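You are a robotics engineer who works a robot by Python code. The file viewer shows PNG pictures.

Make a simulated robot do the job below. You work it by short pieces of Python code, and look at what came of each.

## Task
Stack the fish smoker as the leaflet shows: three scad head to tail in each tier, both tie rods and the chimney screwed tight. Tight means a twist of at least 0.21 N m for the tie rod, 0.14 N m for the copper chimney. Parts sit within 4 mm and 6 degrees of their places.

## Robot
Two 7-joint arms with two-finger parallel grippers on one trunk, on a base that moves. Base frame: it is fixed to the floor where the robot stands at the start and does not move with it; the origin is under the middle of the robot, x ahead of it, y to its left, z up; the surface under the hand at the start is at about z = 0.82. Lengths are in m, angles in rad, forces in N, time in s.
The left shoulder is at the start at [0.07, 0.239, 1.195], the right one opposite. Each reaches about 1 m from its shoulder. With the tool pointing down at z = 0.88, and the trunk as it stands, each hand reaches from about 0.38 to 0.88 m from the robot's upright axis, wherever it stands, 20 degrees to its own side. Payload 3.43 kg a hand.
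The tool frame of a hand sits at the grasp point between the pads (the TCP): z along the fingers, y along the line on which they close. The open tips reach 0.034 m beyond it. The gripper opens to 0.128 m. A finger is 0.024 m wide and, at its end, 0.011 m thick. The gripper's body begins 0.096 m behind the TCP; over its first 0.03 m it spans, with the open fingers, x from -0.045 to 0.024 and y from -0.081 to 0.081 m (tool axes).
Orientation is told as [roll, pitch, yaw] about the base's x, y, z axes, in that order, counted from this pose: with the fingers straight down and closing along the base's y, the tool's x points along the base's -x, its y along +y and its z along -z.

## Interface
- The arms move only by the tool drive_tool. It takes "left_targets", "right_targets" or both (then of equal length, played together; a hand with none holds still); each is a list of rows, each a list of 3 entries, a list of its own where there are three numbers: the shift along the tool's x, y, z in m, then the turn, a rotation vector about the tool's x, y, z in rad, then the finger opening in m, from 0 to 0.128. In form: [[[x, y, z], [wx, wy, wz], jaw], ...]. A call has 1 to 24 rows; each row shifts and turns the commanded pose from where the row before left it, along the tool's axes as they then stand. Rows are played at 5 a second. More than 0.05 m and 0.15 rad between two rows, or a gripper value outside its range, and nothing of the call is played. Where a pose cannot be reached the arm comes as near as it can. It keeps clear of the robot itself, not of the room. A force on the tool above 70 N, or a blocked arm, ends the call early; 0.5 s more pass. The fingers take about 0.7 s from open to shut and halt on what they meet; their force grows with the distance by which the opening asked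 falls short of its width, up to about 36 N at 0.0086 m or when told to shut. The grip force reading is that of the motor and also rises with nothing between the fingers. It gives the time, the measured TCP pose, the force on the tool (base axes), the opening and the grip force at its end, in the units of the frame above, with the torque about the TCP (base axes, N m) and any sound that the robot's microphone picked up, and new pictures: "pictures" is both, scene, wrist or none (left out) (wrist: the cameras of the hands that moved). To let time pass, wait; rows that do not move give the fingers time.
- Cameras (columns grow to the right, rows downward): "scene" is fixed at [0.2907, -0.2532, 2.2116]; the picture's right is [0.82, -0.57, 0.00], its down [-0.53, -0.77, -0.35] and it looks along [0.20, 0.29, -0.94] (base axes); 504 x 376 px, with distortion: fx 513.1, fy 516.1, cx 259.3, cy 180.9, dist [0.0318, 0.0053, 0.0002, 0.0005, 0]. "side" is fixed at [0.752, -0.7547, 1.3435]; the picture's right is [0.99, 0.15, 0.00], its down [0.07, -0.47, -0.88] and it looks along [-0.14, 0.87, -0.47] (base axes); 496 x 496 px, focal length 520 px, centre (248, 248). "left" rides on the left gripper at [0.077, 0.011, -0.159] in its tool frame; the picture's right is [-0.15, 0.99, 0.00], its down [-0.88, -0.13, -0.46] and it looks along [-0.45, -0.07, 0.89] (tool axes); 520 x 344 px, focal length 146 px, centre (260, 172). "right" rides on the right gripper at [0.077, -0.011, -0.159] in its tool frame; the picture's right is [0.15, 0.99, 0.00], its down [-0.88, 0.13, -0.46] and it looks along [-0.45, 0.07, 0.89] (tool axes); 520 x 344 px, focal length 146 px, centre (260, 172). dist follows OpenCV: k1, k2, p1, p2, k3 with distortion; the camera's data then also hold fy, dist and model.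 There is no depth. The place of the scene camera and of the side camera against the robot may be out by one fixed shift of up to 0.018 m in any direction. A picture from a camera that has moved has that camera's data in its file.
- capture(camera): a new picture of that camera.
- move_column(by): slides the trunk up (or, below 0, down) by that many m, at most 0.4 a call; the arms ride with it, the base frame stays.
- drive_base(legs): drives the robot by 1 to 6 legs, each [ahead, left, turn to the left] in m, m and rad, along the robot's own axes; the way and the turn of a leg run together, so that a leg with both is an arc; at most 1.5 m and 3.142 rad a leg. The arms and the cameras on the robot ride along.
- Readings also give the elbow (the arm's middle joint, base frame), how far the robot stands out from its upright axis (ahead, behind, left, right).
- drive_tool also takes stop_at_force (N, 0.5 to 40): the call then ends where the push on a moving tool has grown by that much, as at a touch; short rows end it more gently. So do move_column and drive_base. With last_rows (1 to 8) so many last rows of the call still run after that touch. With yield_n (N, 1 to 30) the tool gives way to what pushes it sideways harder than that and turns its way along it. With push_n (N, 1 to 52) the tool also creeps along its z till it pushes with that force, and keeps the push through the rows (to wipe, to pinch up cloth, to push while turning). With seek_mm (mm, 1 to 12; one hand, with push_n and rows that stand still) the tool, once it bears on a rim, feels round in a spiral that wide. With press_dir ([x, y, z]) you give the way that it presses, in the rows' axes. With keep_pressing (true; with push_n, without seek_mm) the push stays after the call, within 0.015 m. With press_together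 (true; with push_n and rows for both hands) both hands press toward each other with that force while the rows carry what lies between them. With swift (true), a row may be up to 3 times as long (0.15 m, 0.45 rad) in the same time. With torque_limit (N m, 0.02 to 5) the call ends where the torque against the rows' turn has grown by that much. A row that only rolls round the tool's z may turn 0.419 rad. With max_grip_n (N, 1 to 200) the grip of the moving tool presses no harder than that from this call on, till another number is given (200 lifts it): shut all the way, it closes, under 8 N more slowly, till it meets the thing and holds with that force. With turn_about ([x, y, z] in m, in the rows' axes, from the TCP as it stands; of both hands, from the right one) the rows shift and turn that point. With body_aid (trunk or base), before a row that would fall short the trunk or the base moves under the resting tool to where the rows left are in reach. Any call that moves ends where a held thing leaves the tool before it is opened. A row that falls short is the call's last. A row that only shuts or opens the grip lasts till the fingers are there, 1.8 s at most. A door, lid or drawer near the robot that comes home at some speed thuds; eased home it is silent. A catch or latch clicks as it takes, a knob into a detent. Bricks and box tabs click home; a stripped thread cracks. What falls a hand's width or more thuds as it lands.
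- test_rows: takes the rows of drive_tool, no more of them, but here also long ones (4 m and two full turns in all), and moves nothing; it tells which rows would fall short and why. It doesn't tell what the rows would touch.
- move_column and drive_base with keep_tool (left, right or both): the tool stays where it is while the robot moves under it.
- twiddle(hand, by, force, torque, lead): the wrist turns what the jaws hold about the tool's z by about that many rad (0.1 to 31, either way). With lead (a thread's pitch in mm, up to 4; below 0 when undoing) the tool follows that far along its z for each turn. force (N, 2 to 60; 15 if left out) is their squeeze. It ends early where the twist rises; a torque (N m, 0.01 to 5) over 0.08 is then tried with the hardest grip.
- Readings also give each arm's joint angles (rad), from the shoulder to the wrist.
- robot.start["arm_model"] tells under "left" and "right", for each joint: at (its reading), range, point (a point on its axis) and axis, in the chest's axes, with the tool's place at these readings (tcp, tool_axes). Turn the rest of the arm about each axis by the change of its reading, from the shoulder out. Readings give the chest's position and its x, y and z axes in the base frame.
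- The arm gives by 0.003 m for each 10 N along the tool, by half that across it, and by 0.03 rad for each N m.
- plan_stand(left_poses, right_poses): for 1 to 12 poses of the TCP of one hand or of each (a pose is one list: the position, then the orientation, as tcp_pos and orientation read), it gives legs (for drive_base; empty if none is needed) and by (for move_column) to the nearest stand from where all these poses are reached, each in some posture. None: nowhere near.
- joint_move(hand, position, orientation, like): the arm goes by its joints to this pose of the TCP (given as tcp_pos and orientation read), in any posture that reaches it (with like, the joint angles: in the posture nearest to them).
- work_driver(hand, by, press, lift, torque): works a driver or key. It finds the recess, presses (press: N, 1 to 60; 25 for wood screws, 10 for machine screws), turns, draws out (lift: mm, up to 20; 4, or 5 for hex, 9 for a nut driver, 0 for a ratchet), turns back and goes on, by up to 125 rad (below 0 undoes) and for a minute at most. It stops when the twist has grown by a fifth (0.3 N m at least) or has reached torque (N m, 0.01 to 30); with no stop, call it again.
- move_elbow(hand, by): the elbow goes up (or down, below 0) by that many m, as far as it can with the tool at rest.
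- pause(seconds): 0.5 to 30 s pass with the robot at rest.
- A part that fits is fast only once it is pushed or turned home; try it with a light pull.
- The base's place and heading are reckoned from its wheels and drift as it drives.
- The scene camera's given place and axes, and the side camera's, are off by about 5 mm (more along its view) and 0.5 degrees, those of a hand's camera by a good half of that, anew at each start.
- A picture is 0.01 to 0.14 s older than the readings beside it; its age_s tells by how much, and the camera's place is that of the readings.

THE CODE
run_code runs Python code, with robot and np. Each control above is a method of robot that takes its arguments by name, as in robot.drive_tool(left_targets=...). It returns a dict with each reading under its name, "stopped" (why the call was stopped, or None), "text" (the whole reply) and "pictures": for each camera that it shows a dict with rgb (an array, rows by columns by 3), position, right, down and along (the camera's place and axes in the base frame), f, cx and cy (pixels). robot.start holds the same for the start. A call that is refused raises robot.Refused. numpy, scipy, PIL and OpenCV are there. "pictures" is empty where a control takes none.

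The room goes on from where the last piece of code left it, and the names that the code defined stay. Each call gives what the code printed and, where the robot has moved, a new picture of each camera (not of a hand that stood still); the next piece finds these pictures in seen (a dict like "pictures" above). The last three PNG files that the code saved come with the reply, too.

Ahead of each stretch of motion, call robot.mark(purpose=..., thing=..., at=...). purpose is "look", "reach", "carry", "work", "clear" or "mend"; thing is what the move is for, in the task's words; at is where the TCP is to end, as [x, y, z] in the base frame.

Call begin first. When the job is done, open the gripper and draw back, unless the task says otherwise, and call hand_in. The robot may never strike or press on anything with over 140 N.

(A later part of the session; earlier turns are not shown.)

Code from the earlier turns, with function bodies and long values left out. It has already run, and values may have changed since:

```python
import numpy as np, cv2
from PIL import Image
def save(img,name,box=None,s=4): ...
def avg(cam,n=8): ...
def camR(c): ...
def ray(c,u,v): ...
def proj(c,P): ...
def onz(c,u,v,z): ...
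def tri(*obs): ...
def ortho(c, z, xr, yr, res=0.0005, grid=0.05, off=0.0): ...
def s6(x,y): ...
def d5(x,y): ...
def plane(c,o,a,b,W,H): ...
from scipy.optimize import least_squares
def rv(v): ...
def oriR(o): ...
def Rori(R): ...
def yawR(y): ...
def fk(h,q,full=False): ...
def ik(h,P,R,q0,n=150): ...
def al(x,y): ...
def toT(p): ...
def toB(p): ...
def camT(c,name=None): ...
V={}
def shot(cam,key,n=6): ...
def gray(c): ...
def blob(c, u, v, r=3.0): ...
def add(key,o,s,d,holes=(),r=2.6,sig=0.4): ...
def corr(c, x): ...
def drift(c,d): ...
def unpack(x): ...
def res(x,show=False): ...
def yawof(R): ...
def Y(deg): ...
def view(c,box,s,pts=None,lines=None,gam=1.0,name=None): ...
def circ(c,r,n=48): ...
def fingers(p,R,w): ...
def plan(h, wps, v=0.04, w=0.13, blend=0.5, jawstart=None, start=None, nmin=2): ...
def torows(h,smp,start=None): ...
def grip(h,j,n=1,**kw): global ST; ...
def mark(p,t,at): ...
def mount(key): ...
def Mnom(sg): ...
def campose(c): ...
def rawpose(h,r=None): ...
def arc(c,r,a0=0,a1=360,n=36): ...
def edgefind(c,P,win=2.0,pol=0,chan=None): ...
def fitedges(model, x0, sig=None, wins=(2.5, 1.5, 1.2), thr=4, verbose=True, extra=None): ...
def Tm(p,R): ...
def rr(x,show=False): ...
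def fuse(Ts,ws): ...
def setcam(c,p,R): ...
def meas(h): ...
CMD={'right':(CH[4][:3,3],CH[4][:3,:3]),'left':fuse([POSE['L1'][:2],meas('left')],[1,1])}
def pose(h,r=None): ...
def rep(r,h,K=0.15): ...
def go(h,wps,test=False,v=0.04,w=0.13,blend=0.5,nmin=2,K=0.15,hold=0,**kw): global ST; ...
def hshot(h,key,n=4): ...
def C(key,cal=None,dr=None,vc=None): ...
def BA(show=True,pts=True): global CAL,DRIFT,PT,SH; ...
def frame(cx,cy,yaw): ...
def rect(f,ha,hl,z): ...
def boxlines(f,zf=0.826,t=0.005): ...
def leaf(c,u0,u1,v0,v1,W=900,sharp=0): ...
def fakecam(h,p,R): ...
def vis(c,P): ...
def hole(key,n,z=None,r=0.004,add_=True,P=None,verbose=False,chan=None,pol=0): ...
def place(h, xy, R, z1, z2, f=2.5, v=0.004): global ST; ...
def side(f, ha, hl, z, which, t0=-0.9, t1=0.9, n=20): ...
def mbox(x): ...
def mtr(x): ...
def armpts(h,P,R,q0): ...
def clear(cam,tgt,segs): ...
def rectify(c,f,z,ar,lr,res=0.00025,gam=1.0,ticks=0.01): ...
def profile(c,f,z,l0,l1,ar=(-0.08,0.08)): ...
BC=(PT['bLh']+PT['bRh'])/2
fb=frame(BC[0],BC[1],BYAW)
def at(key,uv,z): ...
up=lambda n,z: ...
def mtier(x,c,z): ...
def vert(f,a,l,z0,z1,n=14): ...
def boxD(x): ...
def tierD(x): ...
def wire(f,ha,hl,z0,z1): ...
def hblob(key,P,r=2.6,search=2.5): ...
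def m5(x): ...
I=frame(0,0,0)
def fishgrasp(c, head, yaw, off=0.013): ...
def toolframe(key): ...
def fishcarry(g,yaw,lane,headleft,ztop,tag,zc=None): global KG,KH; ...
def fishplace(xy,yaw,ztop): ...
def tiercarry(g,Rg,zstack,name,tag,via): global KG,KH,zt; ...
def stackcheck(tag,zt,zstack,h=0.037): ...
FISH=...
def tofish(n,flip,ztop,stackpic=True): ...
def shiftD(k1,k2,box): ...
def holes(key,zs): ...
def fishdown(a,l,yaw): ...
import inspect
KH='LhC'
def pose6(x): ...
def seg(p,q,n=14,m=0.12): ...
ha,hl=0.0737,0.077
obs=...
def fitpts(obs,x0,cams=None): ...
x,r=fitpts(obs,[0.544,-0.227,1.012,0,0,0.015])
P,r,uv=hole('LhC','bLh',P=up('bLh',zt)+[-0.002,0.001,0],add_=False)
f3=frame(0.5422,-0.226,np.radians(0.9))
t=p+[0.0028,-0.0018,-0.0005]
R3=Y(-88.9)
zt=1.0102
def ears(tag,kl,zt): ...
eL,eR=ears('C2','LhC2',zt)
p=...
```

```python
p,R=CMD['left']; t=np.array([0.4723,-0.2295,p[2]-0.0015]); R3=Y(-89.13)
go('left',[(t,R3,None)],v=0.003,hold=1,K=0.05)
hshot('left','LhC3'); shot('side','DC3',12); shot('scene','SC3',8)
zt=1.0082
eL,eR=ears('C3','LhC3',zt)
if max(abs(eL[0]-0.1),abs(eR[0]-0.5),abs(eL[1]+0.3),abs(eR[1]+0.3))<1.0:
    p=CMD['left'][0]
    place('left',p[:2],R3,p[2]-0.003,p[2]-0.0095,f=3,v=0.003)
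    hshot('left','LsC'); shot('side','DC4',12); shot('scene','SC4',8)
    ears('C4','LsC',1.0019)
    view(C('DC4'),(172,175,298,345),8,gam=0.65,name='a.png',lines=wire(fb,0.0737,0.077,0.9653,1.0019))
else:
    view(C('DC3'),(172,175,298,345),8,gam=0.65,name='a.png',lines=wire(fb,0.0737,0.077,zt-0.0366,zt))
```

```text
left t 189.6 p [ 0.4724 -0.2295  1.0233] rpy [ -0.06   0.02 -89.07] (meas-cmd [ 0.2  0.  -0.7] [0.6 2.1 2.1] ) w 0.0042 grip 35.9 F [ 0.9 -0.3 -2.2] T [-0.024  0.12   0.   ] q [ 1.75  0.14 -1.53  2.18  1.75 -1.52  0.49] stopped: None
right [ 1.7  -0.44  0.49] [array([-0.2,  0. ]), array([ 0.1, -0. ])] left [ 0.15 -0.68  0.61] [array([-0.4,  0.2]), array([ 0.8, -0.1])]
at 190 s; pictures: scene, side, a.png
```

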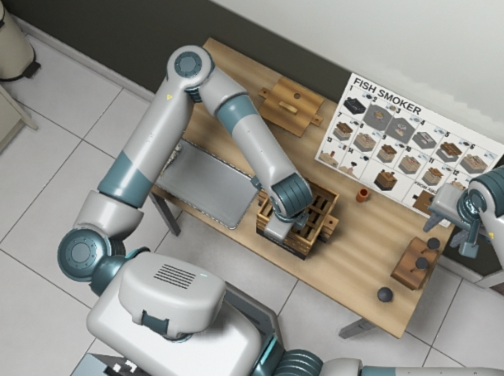

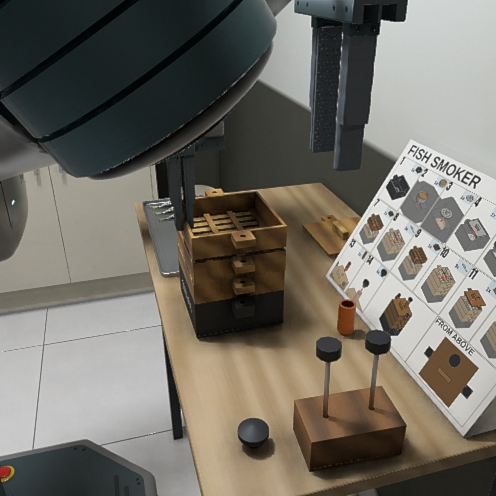

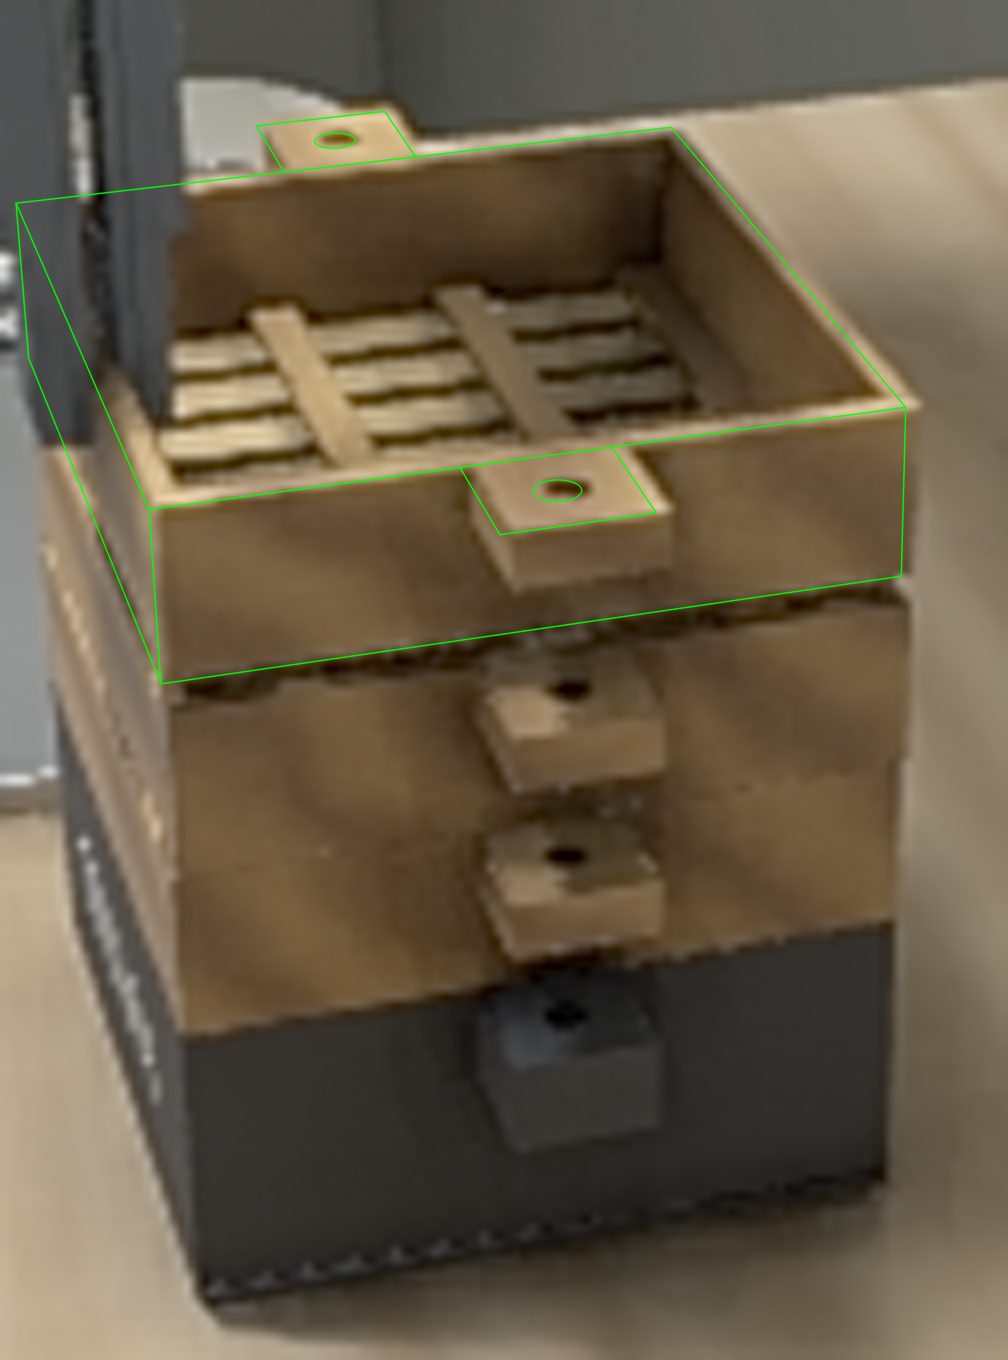

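```python
p=CMD['left'][0]; R3=Y(-89.43)
place('left',(0.4718,-0.2289),R3,p[2]-0.002,p[2]-0.010,f=3,v=0.003)
hshot('left','LsC'); shot('side','DC4',12); shot('scene','SC4',8)
ears('C4','LsC',1.0019)
view(C('DC4'),(172,175,298,345),8,gam=0.65,name='a.png',lines=wire(fb,0.0737,0.077,0.9653,1.0019));
```

```text
left t 191.2 p [ 0.4716 -0.2293  1.016 ] rpy [  0.11   0.11 -89.32] (meas-cmd [-0.2 -0.4  2.4] [ 1.9 -1.9  1.9] ) w 0.0042 grip 36.0 F [ 0.9  0.6 -0.6] T [-0.098  0.075  0.03 ] q [ 1.74  0.14 -1.54  2.18  1.73 -1.52  0.49] stopped: stopped in row 5 (left hand): the force on the tool changed by as much as was asked; the commanded pose now lies on the row's line, as far along as the tool got
   ["stopped in row 5 (left hand): the force on the tool changed by as much as was asked; the commanded pose now lies on the row's line, as far along as the tool got"]
right [ 0.66 -0.83  0.61] [array([-0.1,  0. ]), array([0., 0.])] left [-0.02 -0.53 -0.27] [array([-0.5,  0.2]), array([ 0.9, -0.1])]
at 191 s; pictures: scene, left, side, a.png
```

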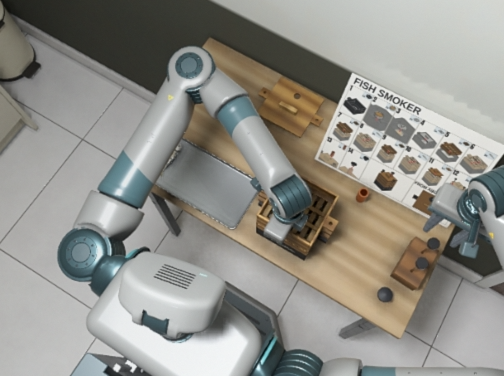

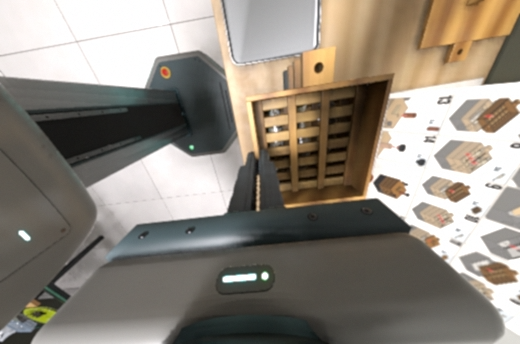

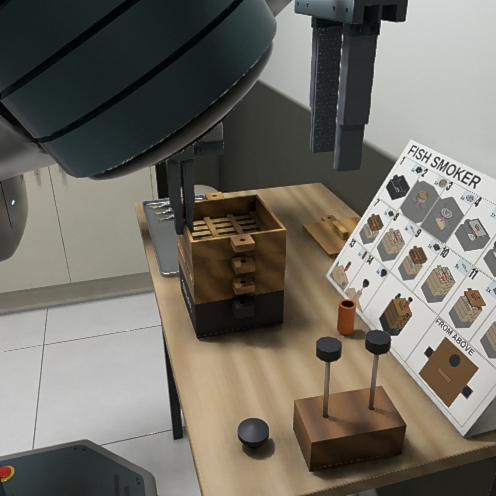

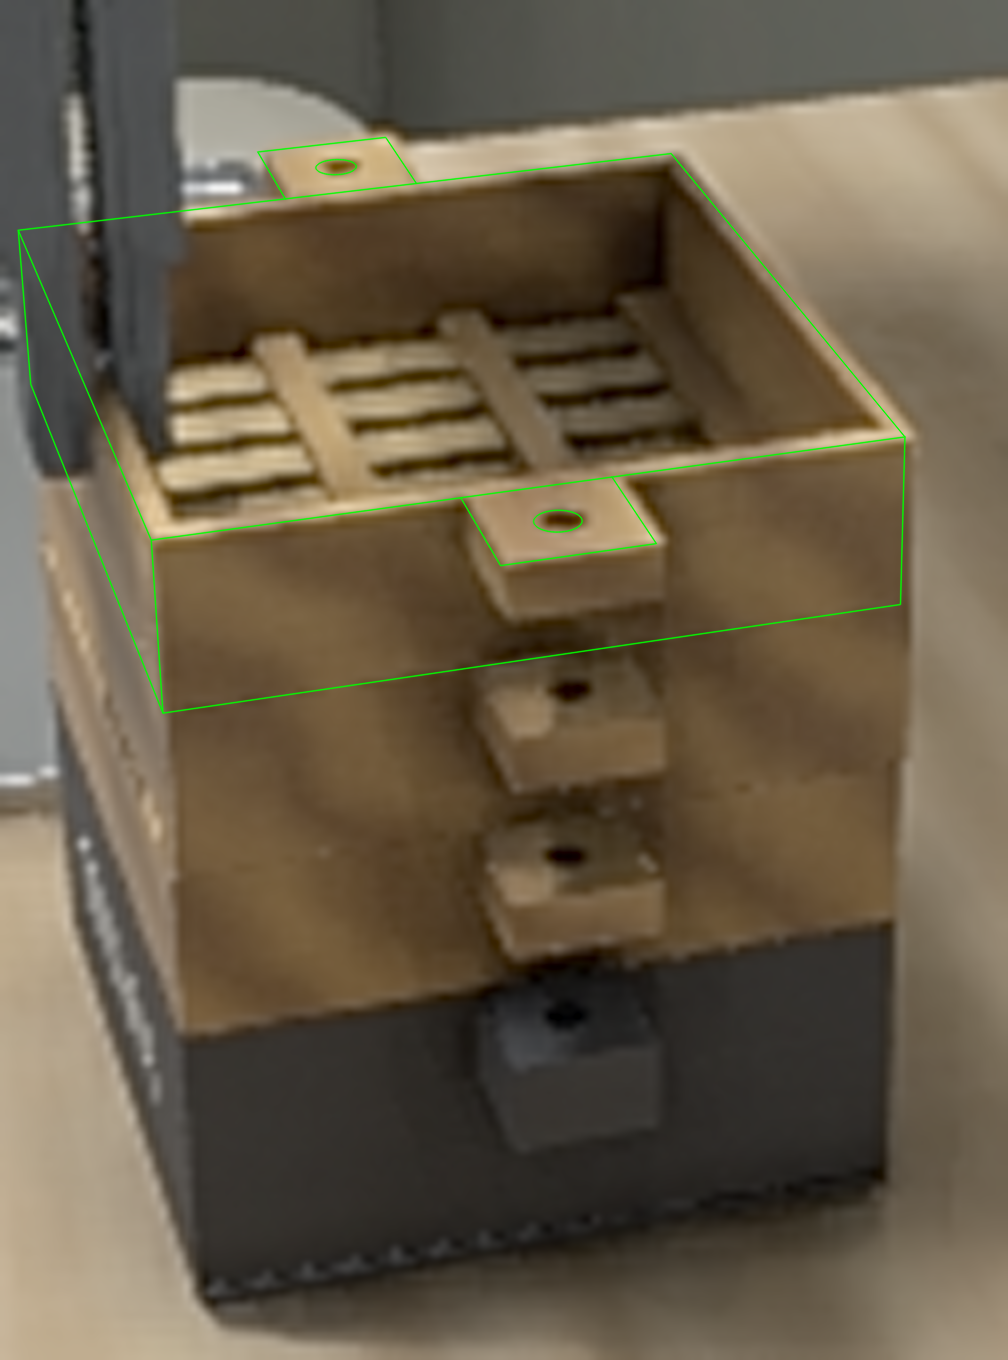

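```python
ims=[rectify(C(k),I,0.832,(0.44,0.61),(0.15,0.31),0.00025,gam=1.2) for k in ('Lf4','SC4')]
for im in ims:
    for n in (1,2,3):
        a,l,yw=FISH[n]; f=frame(a,l,np.radians(yw))
        P=f([[0.0455,0,0],[-0.072,0,0]]); q=np.stack([(0.31-P[:,1])/0.00025,(0.61-P[:,0])/0.00025],1).astype(np.int32)
        cv2.polylines(im,[q],False,(0,255,0),1)
        for sg in (1,-1):
            P=f([[0.012,sg*.0145,0],[-0.012,sg*.0145,0],[-0.012,sg*.0255,0],[0.012,sg*.0255,0]]); q=np.stack([(0.31-P[:,1])/0.00025,(0.61-P[:,0])/0.00025],1).astype(np.int32)
            cv2.polylines(im,[q],True,(255,0,255),1)
Image.fromarray(np.hstack(ims)).save('a.png')
```

```text
at 191 s; pictures: a.png
```

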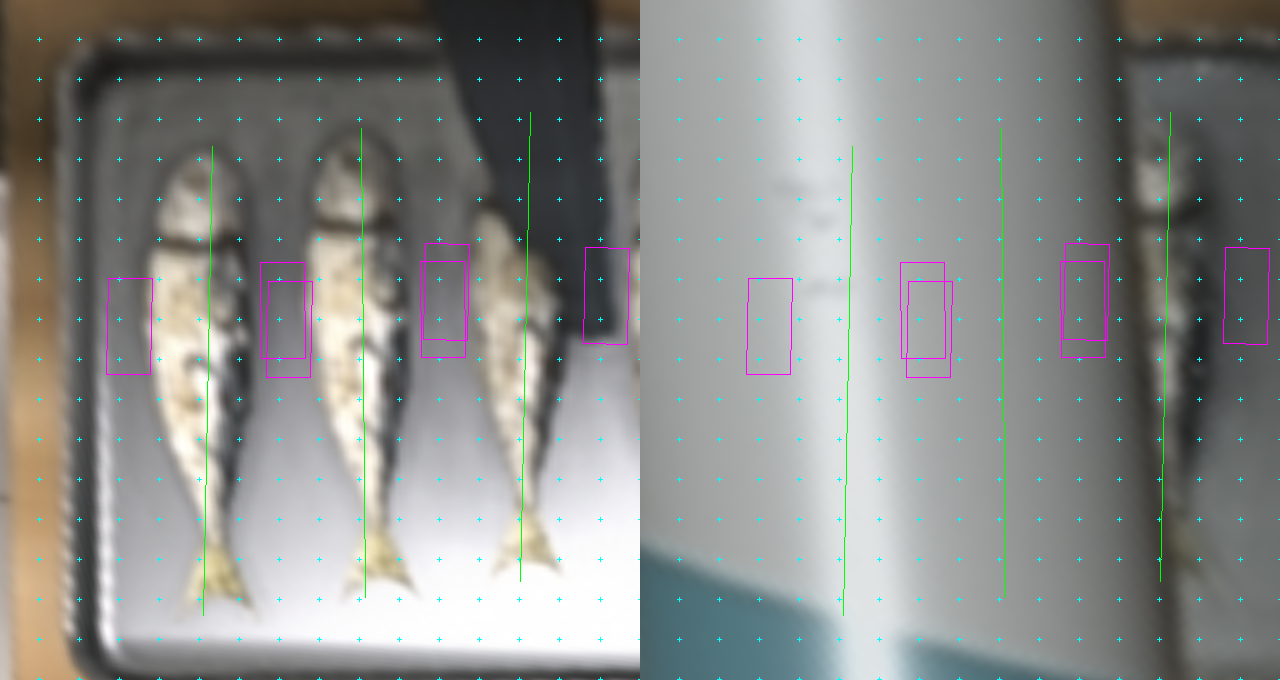

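```python
ZT3=1.0019
p,R=CMD['left']
mark('clear','tier',(p[0],p[1],ZT3+0.064))
grip('left',0.018)
go('left',[((p[0],p[1],ZT3+0.036),R,None)],v=0.02)
FISH[3]=(0.5355,0.1795,-0.3)
tofish(3,True,ZT3)
holes('Df3',[(ZT3,'bRh'),(ZT3,'bLh'),(0.9653,'bRh')])
for n in ('bLh','bRh'):
    print(n,((at('Sf3',hblob('Sf3',up(n,ZT3),r=2.4),ZT3)-up(n,ZT3))*1000).round(2))
```

```text
left t 191.7 p [ 0.4715 -0.2291  1.0164] rpy [  0.04   0.04 -89.36] (meas-cmd [-0.6 -0.4  0.9] [ 0.9 -0.8  1.9] ) w 0.0185 grip 0.0 F [ 0.4 -0.2 -0.2] T [-0.028  0.012  0.03 ] q [ 1.74  0.13 -1.54  2.18  1.73 -1.52  0.49] stopped: None
left t 192.7 p [ 0.4721 -0.2291  1.0377] rpy [  0.02   0.06 -89.37] (meas-cmd [ 0.7 -0.2 -0.3] [ 1.6 -0.   1.7] ) w 0.0185 grip 0.1 F [-0.2  0.5  0.6] T [ 0.018 -0.008  0.02 ] q [ 1.77  0.14 -1.51  2.17  1.78 -1.53  0.48] stopped: None
left t 196.8 p [0.5351 0.1804 0.8896] rpy [ -0.07   0.03 179.68] (meas-cmd [-0.7  1.9 -0.8] [ 2.4 -1.1 -0.7] ) w 0.0294 grip 0.1 F [-0.5  0.3  0. ] T [ 0.009 -0.004  0.02 ] q [ 1.24  1.24 -1.4   2.28  1.39 -1.53 -2.11] stopped: None
EST [0.5351 0.1804 0.8896] CMD [0.5354 0.1798 0.8899]
Df3 bRh 1.0019 [1.06 0.04 0.  ] a (if l=0): 1.05
Df3 bLh 1.0019 [ 0.64 -0.29  0.  ] a (if l=0): 0.70
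Df3 bRh 0.9653 [2.67 2.63 0.  ] a (if l=0): 1.99
bLh [ 0.55 -1.16 -0.  ]
bRh [ 0.55 -1.07  0.  ]
at 197 s; pictures: scene, left, side, a.png
```

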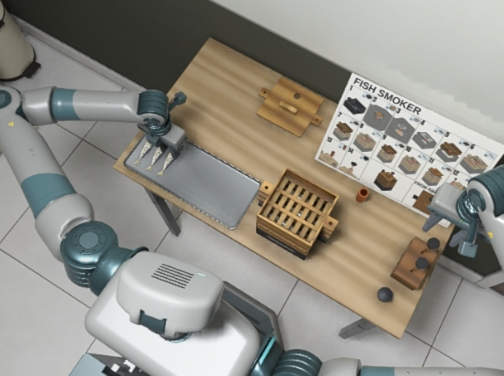

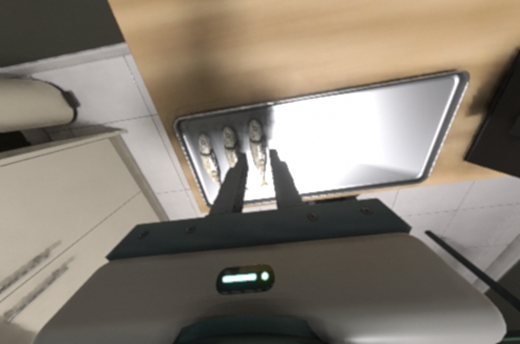

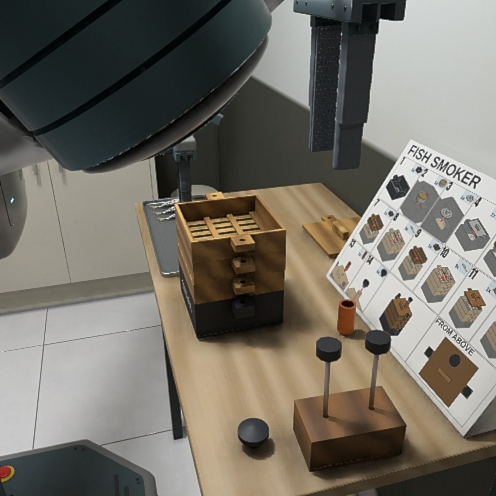

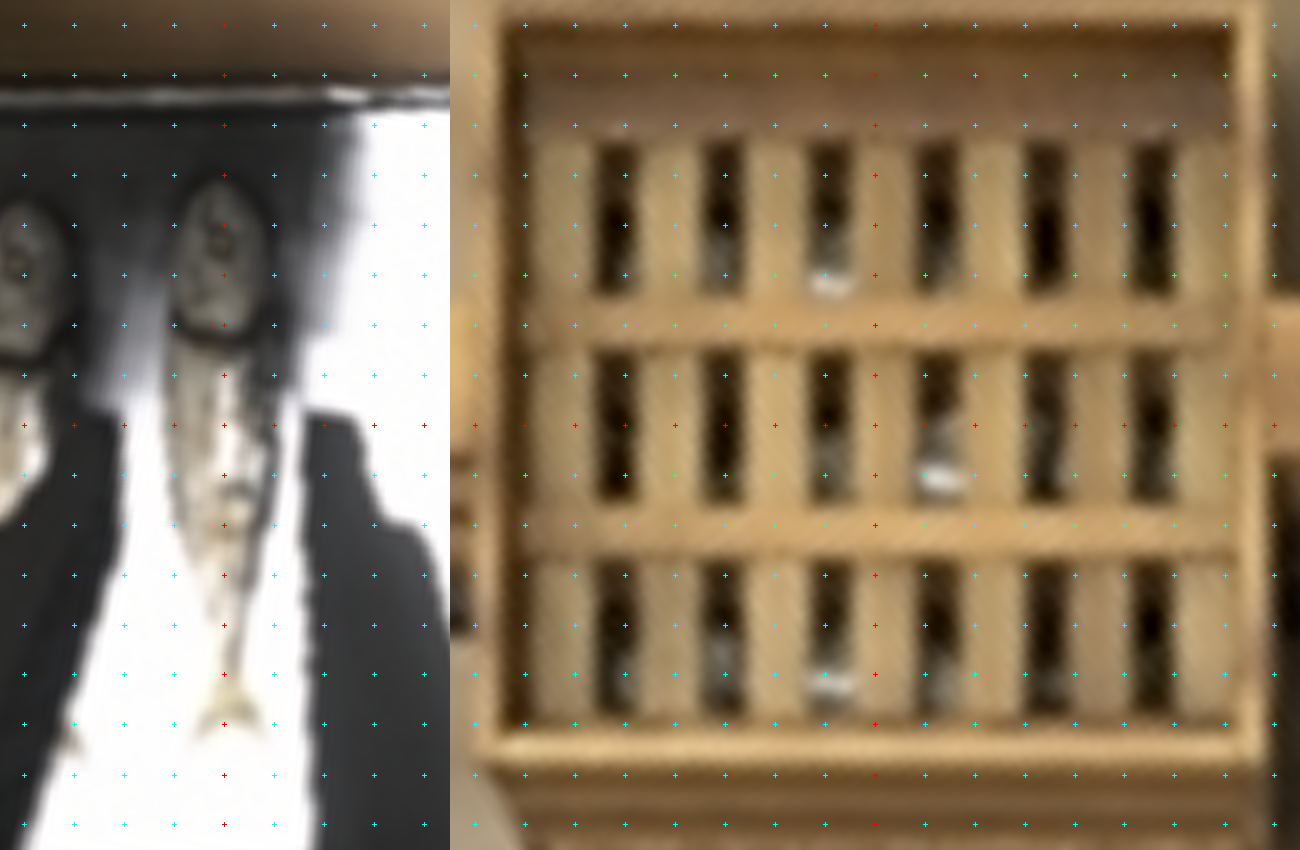

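```python
g=fishdown(0.5390,0.1799,-179.4)
if g is not None:
    fishcarry(g,-179.4,1,True,ZT3,'3')
```

```text
left t 199.1 p [0.5391 0.1801 0.8625] rpy [  -0.08    0.01 -179.37] (meas-cmd [0.2 0.4 1.5] [ 2.9 -0.4  0.9] ) w 0.0294 grip 0.1 F [-0.2  0.3  0.1] T [-0.012  0.049 -0.02 ] q [ 1.19  1.22 -1.42  2.25  1.33 -1.49 -2.09] stopped: None
left t 199.8 p [0.5389 0.18   0.8628] rpy [  -0.09   -0.03 -179.37] (meas-cmd [-0.2  0.1  1.5] [2.3 1.1 0.7] ) w 0.0234 grip 8.3 F [0.6 0.3 0.4] T [0.039 0.016 0.   ] q [ 1.19  1.22 -1.42  2.25  1.34 -1.49 -2.09] stopped: None
left t 203.7 p [ 0.5849 -0.2135  1.0387] rpy [  0.07   0.06 -89.16] (meas-cmd [-0.4 -1.   1.6] [ 2.3 -2.3 -0.2] ) w 0.0234 grip 8.4 F [-0.  -0.5 -1.4] T [-0.017 -0.014 -0.04 ] q [ 1.68  0.22 -1.46  1.92  1.71 -1.67  0.15] stopped: None
CMD [ 0.585  -0.2131  1.0381] EST [ 0.5849 -0.2135  1.0387]
at 204 s; pictures: scene, left, side, a.png, b.png
```

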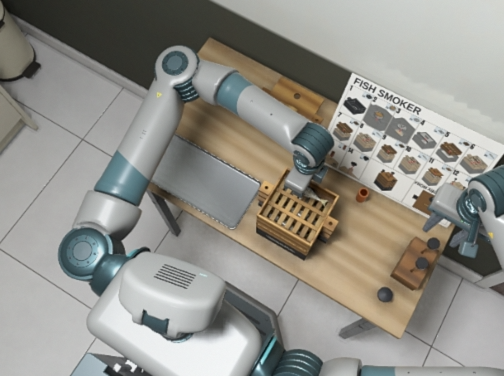

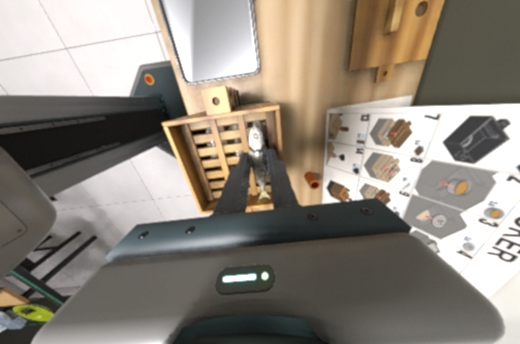

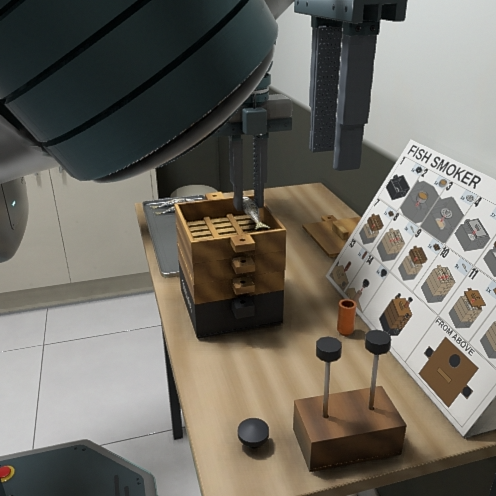

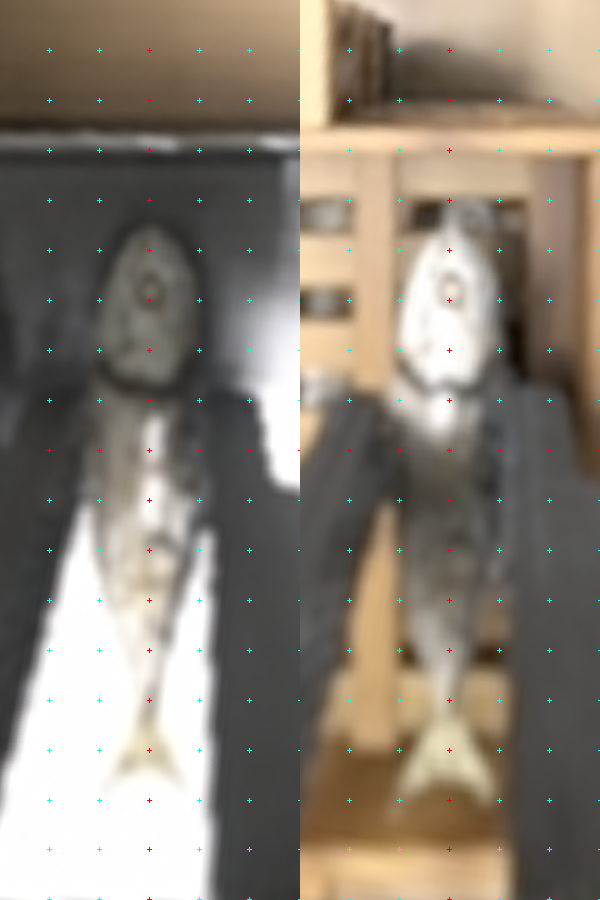

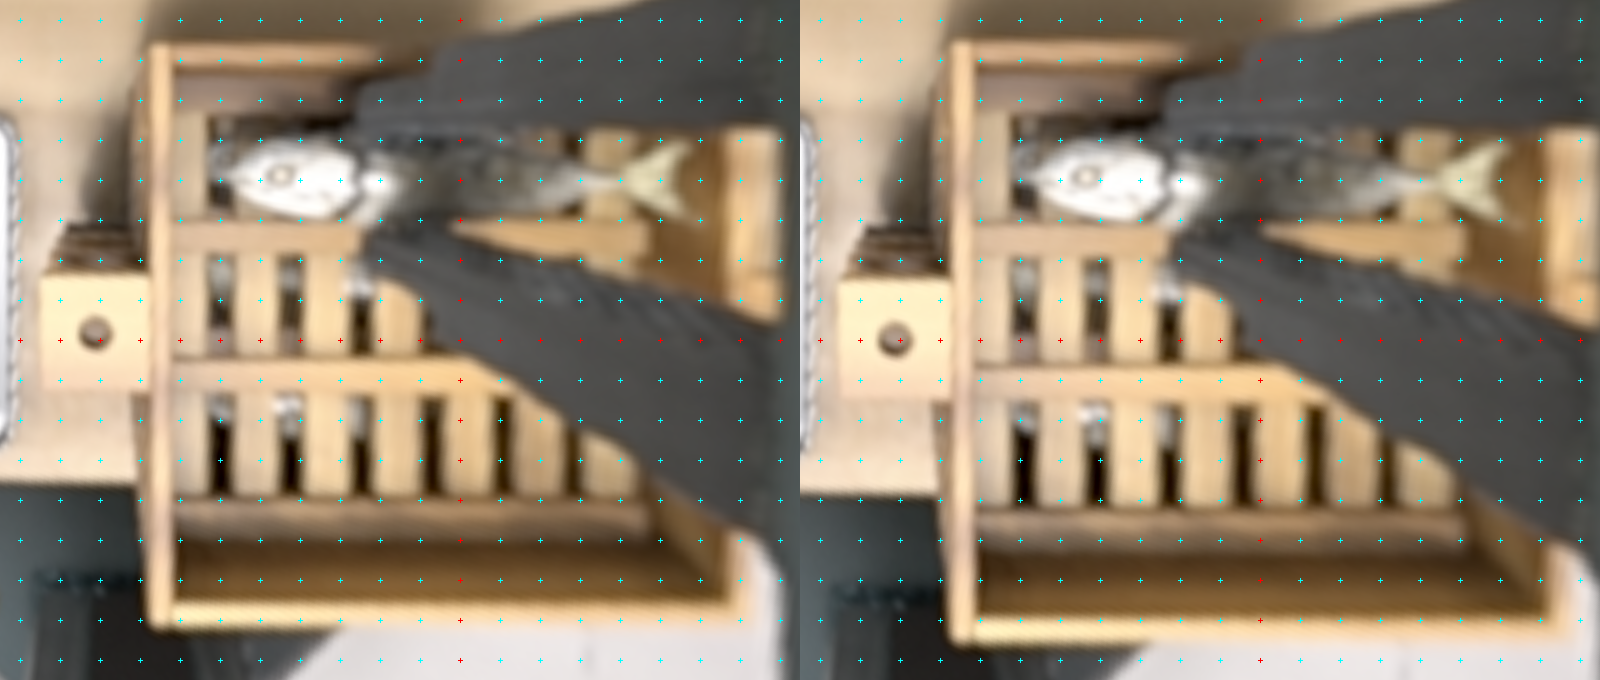

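```python
def fishplace(xy,yaw,ztop,jaw=0.0272):
    mark('carry','scad',(xy[0],xy[1],ztop+0.001))
    r=place('left',xy,Y(yaw),ztop+0.014,ztop-0.002,v=0.006,f=2.5)
    z=CMD['left'][0][2]
    if z>ztop+0.0045: print('STOPPED HIGH'); return False
    mark('clear','scad',(xy[0],xy[1],ztop+0.066))
    grip('left',jaw); return True
def rise(ztop,da=0.0):
    p,R=CMD['left']; go('left',[((p[0]+da,p[1],ztop+0.030),R,None)],v=0.012)
def tiercheck(tag,z):
    holes('D'+tag,[(z,'bRh'),(z,'bLh')])
    for n in ('bLh','bRh'):
        print(n,((at('S'+tag,hblob('S'+tag,up(n,z),r=2.4),z)-up(n,z))*1000).round(2))
if fishplace((0.5843,-0.2145),-88.8,ZT3):
    rise(ZT3,-0.0005)
    FISH[2]=(0.5345,0.2200,1.5)
    tofish(2,True,ZT3); tiercheck('f2',ZT3)
```

```text
left t 206.2 p [ 0.5859 -0.2163  1.0039] rpy [ -0.03   0.11 -88.69] (meas-cmd [ 1.6 -1.8  4. ] [2.  0.5 1.9] ) w 0.0234 grip 9.0 F [ 0.7  0.6 -1.8] T [ 0.017  0.014 -0.02 ] q [ 1.64  0.22 -1.51  1.92  1.65 -1.62  0.16] stopped: stopped in row 8 (left hand): the force on the tool changed by as much as was asked; the commanded pose now lies on the row's line, as far along as the tool got
   ["stopped in row 8 (left hand): the force on the tool changed by as much as was asked; the commanded pose now lies on the row's line, as far along as the tool got"]
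left t 207.1 p [ 0.5851 -0.2145  1.0039] rpy [ -0.05   0.08 -88.76] (meas-cmd [ 1.   0.6 -0. ] [2.  1.6 1. ] ) w 0.0276 grip 0.0 F [-0.5  0.2 -0.4] T [-0.009  0.004 -0.02 ] q [ 1.64  0.22 -1.51  1.93  1.65 -1.62  0.16] stopped: None
left t 208.4 p [ 0.5844 -0.214   1.0316] rpy [ -0.02   0.09 -88.77] (meas-cmd [ 0.3  1.3 -0.6] [1.8 0.3 0. ] ) w 0.0276 grip 0.1 F [-0.2  0.5  0.5] T [ 0.012  0.028 -0.01 ] q [ 1.67  0.22 -1.48  1.92  1.7  -1.65  0.16] stopped: None
left t 213.2 p [0.5344 0.2193 0.8882] rpy [   0.17   -0.03 -178.55] (meas-cmd [-0.3 -1.4 -3.7] [-6.   0.8 -1.7] ) w 0.0283 grip 0.1 F [-0.6  0.2 -0.2] T [-0.005  0.013  0.   ] q [ 1.18  1.32 -1.35  2.24  1.4  -1.5  -2.2 ] stopped: None
EST [0.5344 0.2193 0.8882] CMD [0.5345 0.2198 0.8895]
Df2 bRh 1.0019 [1.05 0.03 0.  ] a (if l=0): 1.04
Df2 bLh 1.0019 [ 0.7  -0.27  0.  ] a (if l=0): 0.76
bLh [ 0.54 -1.14  0.  ]
bRh [ 0.54 -1.07  0.  ]
at 213 s; pictures: scene, left, side, a.png
```

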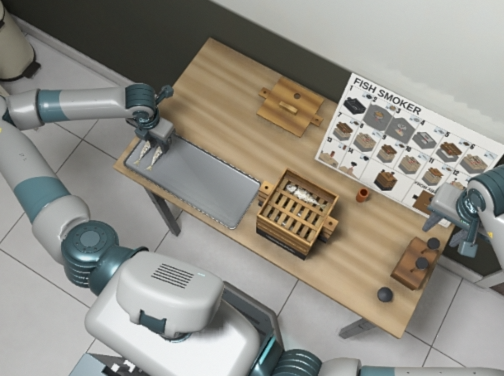

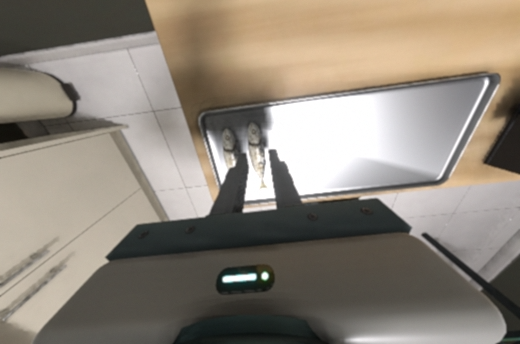

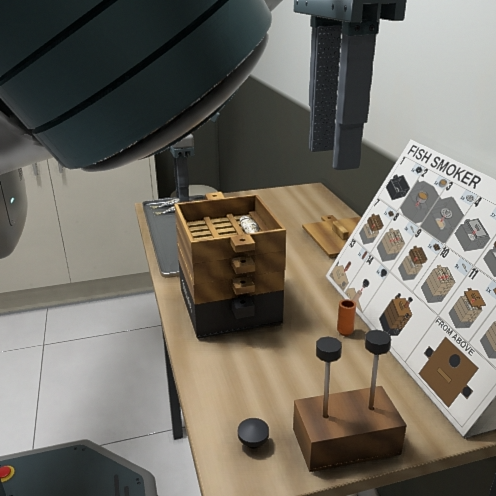

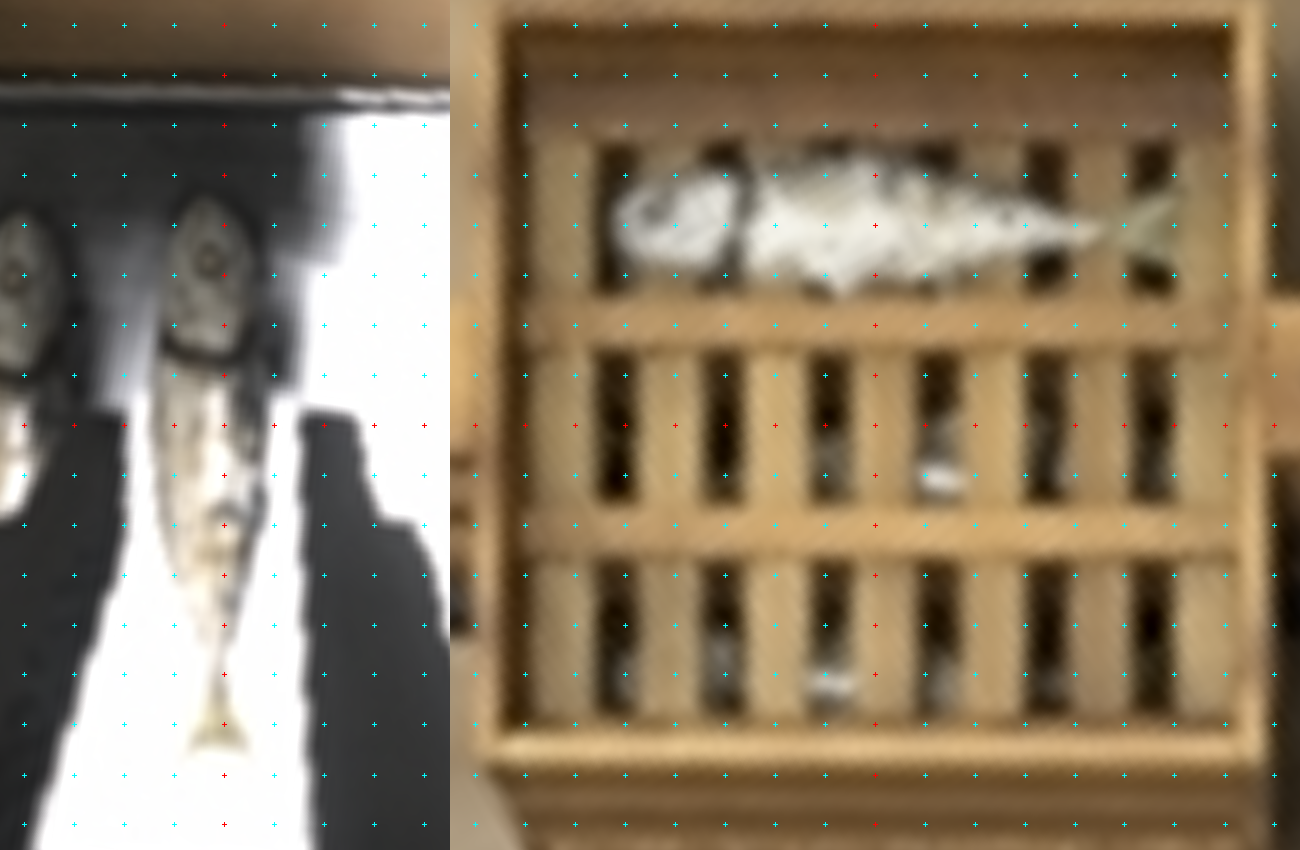

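```python
g=fishdown(0.5350,0.2218,-177.4)
if g is not None:
    fishcarry(g,-177.4,-1,True,ZT3,'2')
    Image.fromarray(rectify(C(KH),fb,ZT3-0.029,(-0.08,0.08),(-0.08,0.08),0.00016,gam=0.9)).save('c.png')
```

```text
left t 214.9 p [0.5357 0.2212 0.8606] rpy [   0.16   -0.06 -177.48] (meas-cmd [ 1.3 -1.1 -2.4] [-5.8  2.  -2.6] ) w 0.0283 grip 0.1 F [-0.5 -0.1  0. ] T [0. 0. 0.] q [ 1.19  1.31 -1.43  2.22  1.36 -1.44 -2.18] stopped: None
left t 215.4 p [0.535  0.2213 0.8607] rpy [   0.17   -0.   -177.48] (meas-cmd [-0.3 -0.7 -1.5] [-4.2 -0.8 -1.9] ) w 0.0237 grip 5.4 F [-0.6  0.5  0.4] T [-0.02  0.03  0.  ] q [ 1.18  1.31 -1.43  2.22  1.35 -1.44 -2.18] stopped: None
left t 220.2 p [ 0.5026 -0.2142  1.0379] rpy [  0.04  -0.01 -89.23] (meas-cmd [-0.9 -0.   0.1] [-0.2 -1.4 -2.8] ) w 0.0237 grip 5.1 F [-0.7 -0.2  0.2] T [-0.001  0.022 -0.01 ] q [ 1.72  0.19 -1.46  2.13  1.76 -1.62  0.39] stopped: None
CMD [ 0.503  -0.2142  1.0379] EST [ 0.5026 -0.2142  1.0379]
at 220 s; pictures: scene, left, side, a.png, b.png, c.png
```

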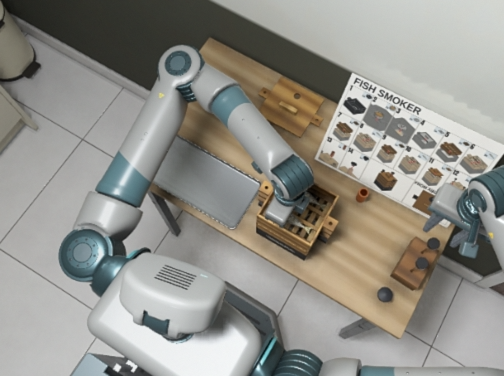

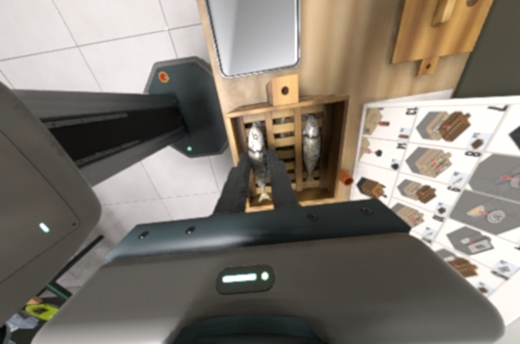

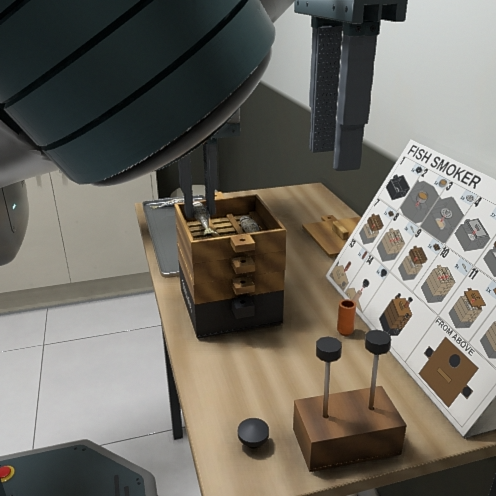

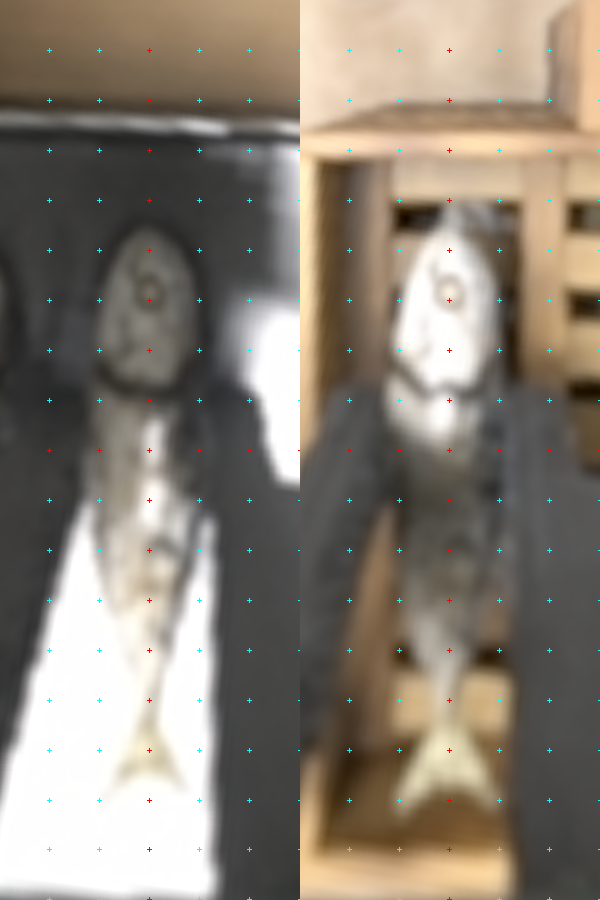

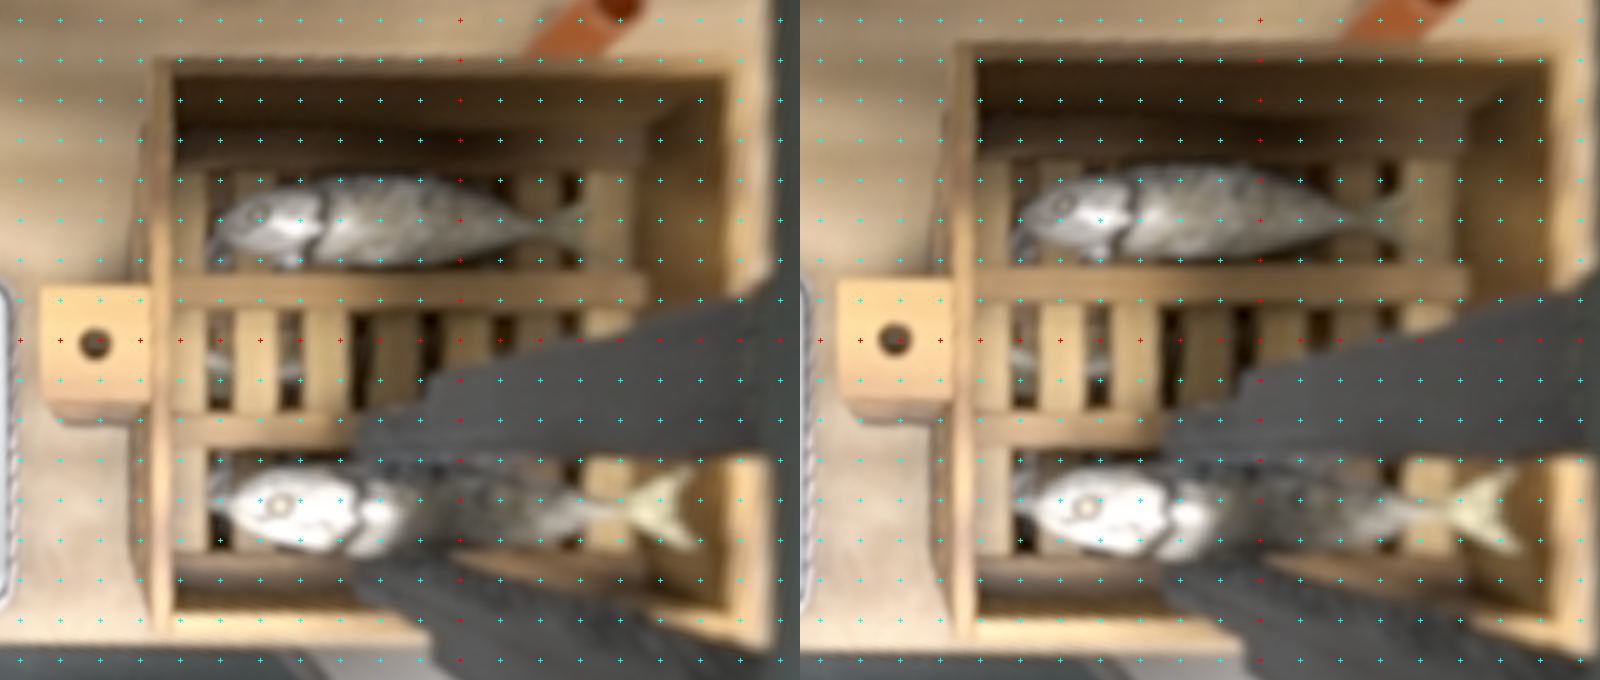

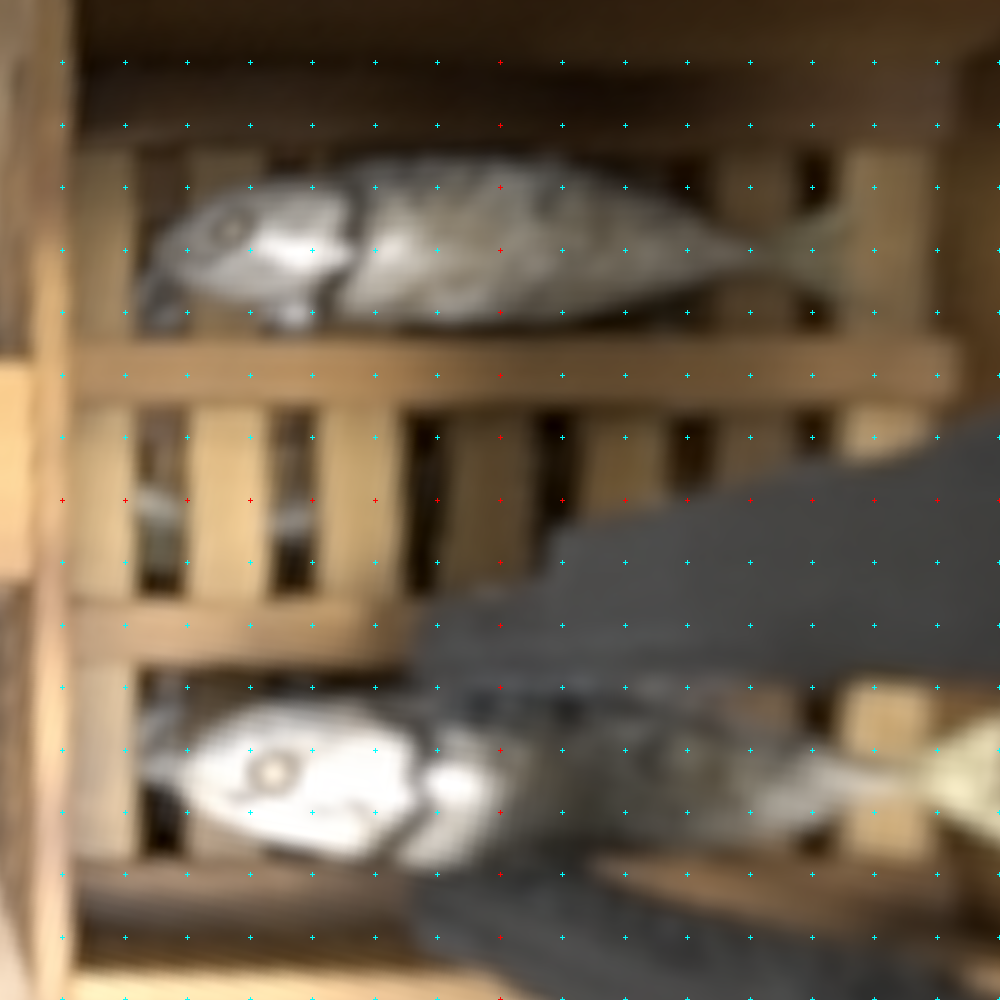

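```python
def strip(key,f,z,ar,lr,gam=1.0,res=0.000125): return rectify(C(key),f,z,ar,lr,res,gam=gam)
rows_=[]
# fish 3 on the tray, turned so that the head points left
f3=frame(0.5390-0.0130,0.1799,np.radians(0.6-90))
rows_.append(strip('S18',f3,0.832,(-0.018,0.018),(-0.075,0.075)))
rows_.append(strip('Sf2',fb,ZT3-0.0265,(0.041-0.018,0.041+0.018),(-0.075,0.075)))
rows_.append(strip('S18',fb,0.9653-0.0265,(0.041-0.018,0.041+0.018),(-0.075,0.075)))
rows_.append(strip('S18',fb,0.9653-0.0265,(-0.041-0.018,-0.041+0.018),(-0.075,0.075)))
rows_.append(strip('S18',fb,0.9653-0.0265,(-0.018,0.018),(-0.075,0.075)))
w=min(r.shape[1] for r in rows_)
Image.fromarray(np.vstack([r[:,:w] for r in rows_])).save('a.png')
print([k for k in V if k[0]=='S'])
```

```text
['S0', 'S1', 'S2', 'S3', 'S4', 'S5', 'S6', 'S7', 'S8', 'S9', 'S10', 'S11', 'SB', 'SBs', 'Sf6', 'Sf5', 'St', 'St2', 'Sf4', 'S18', 'SC', 'SC2', 'SC3', 'SC4', 'Sf3', 'Sf2']
at 220 s; pictures: a.png
```

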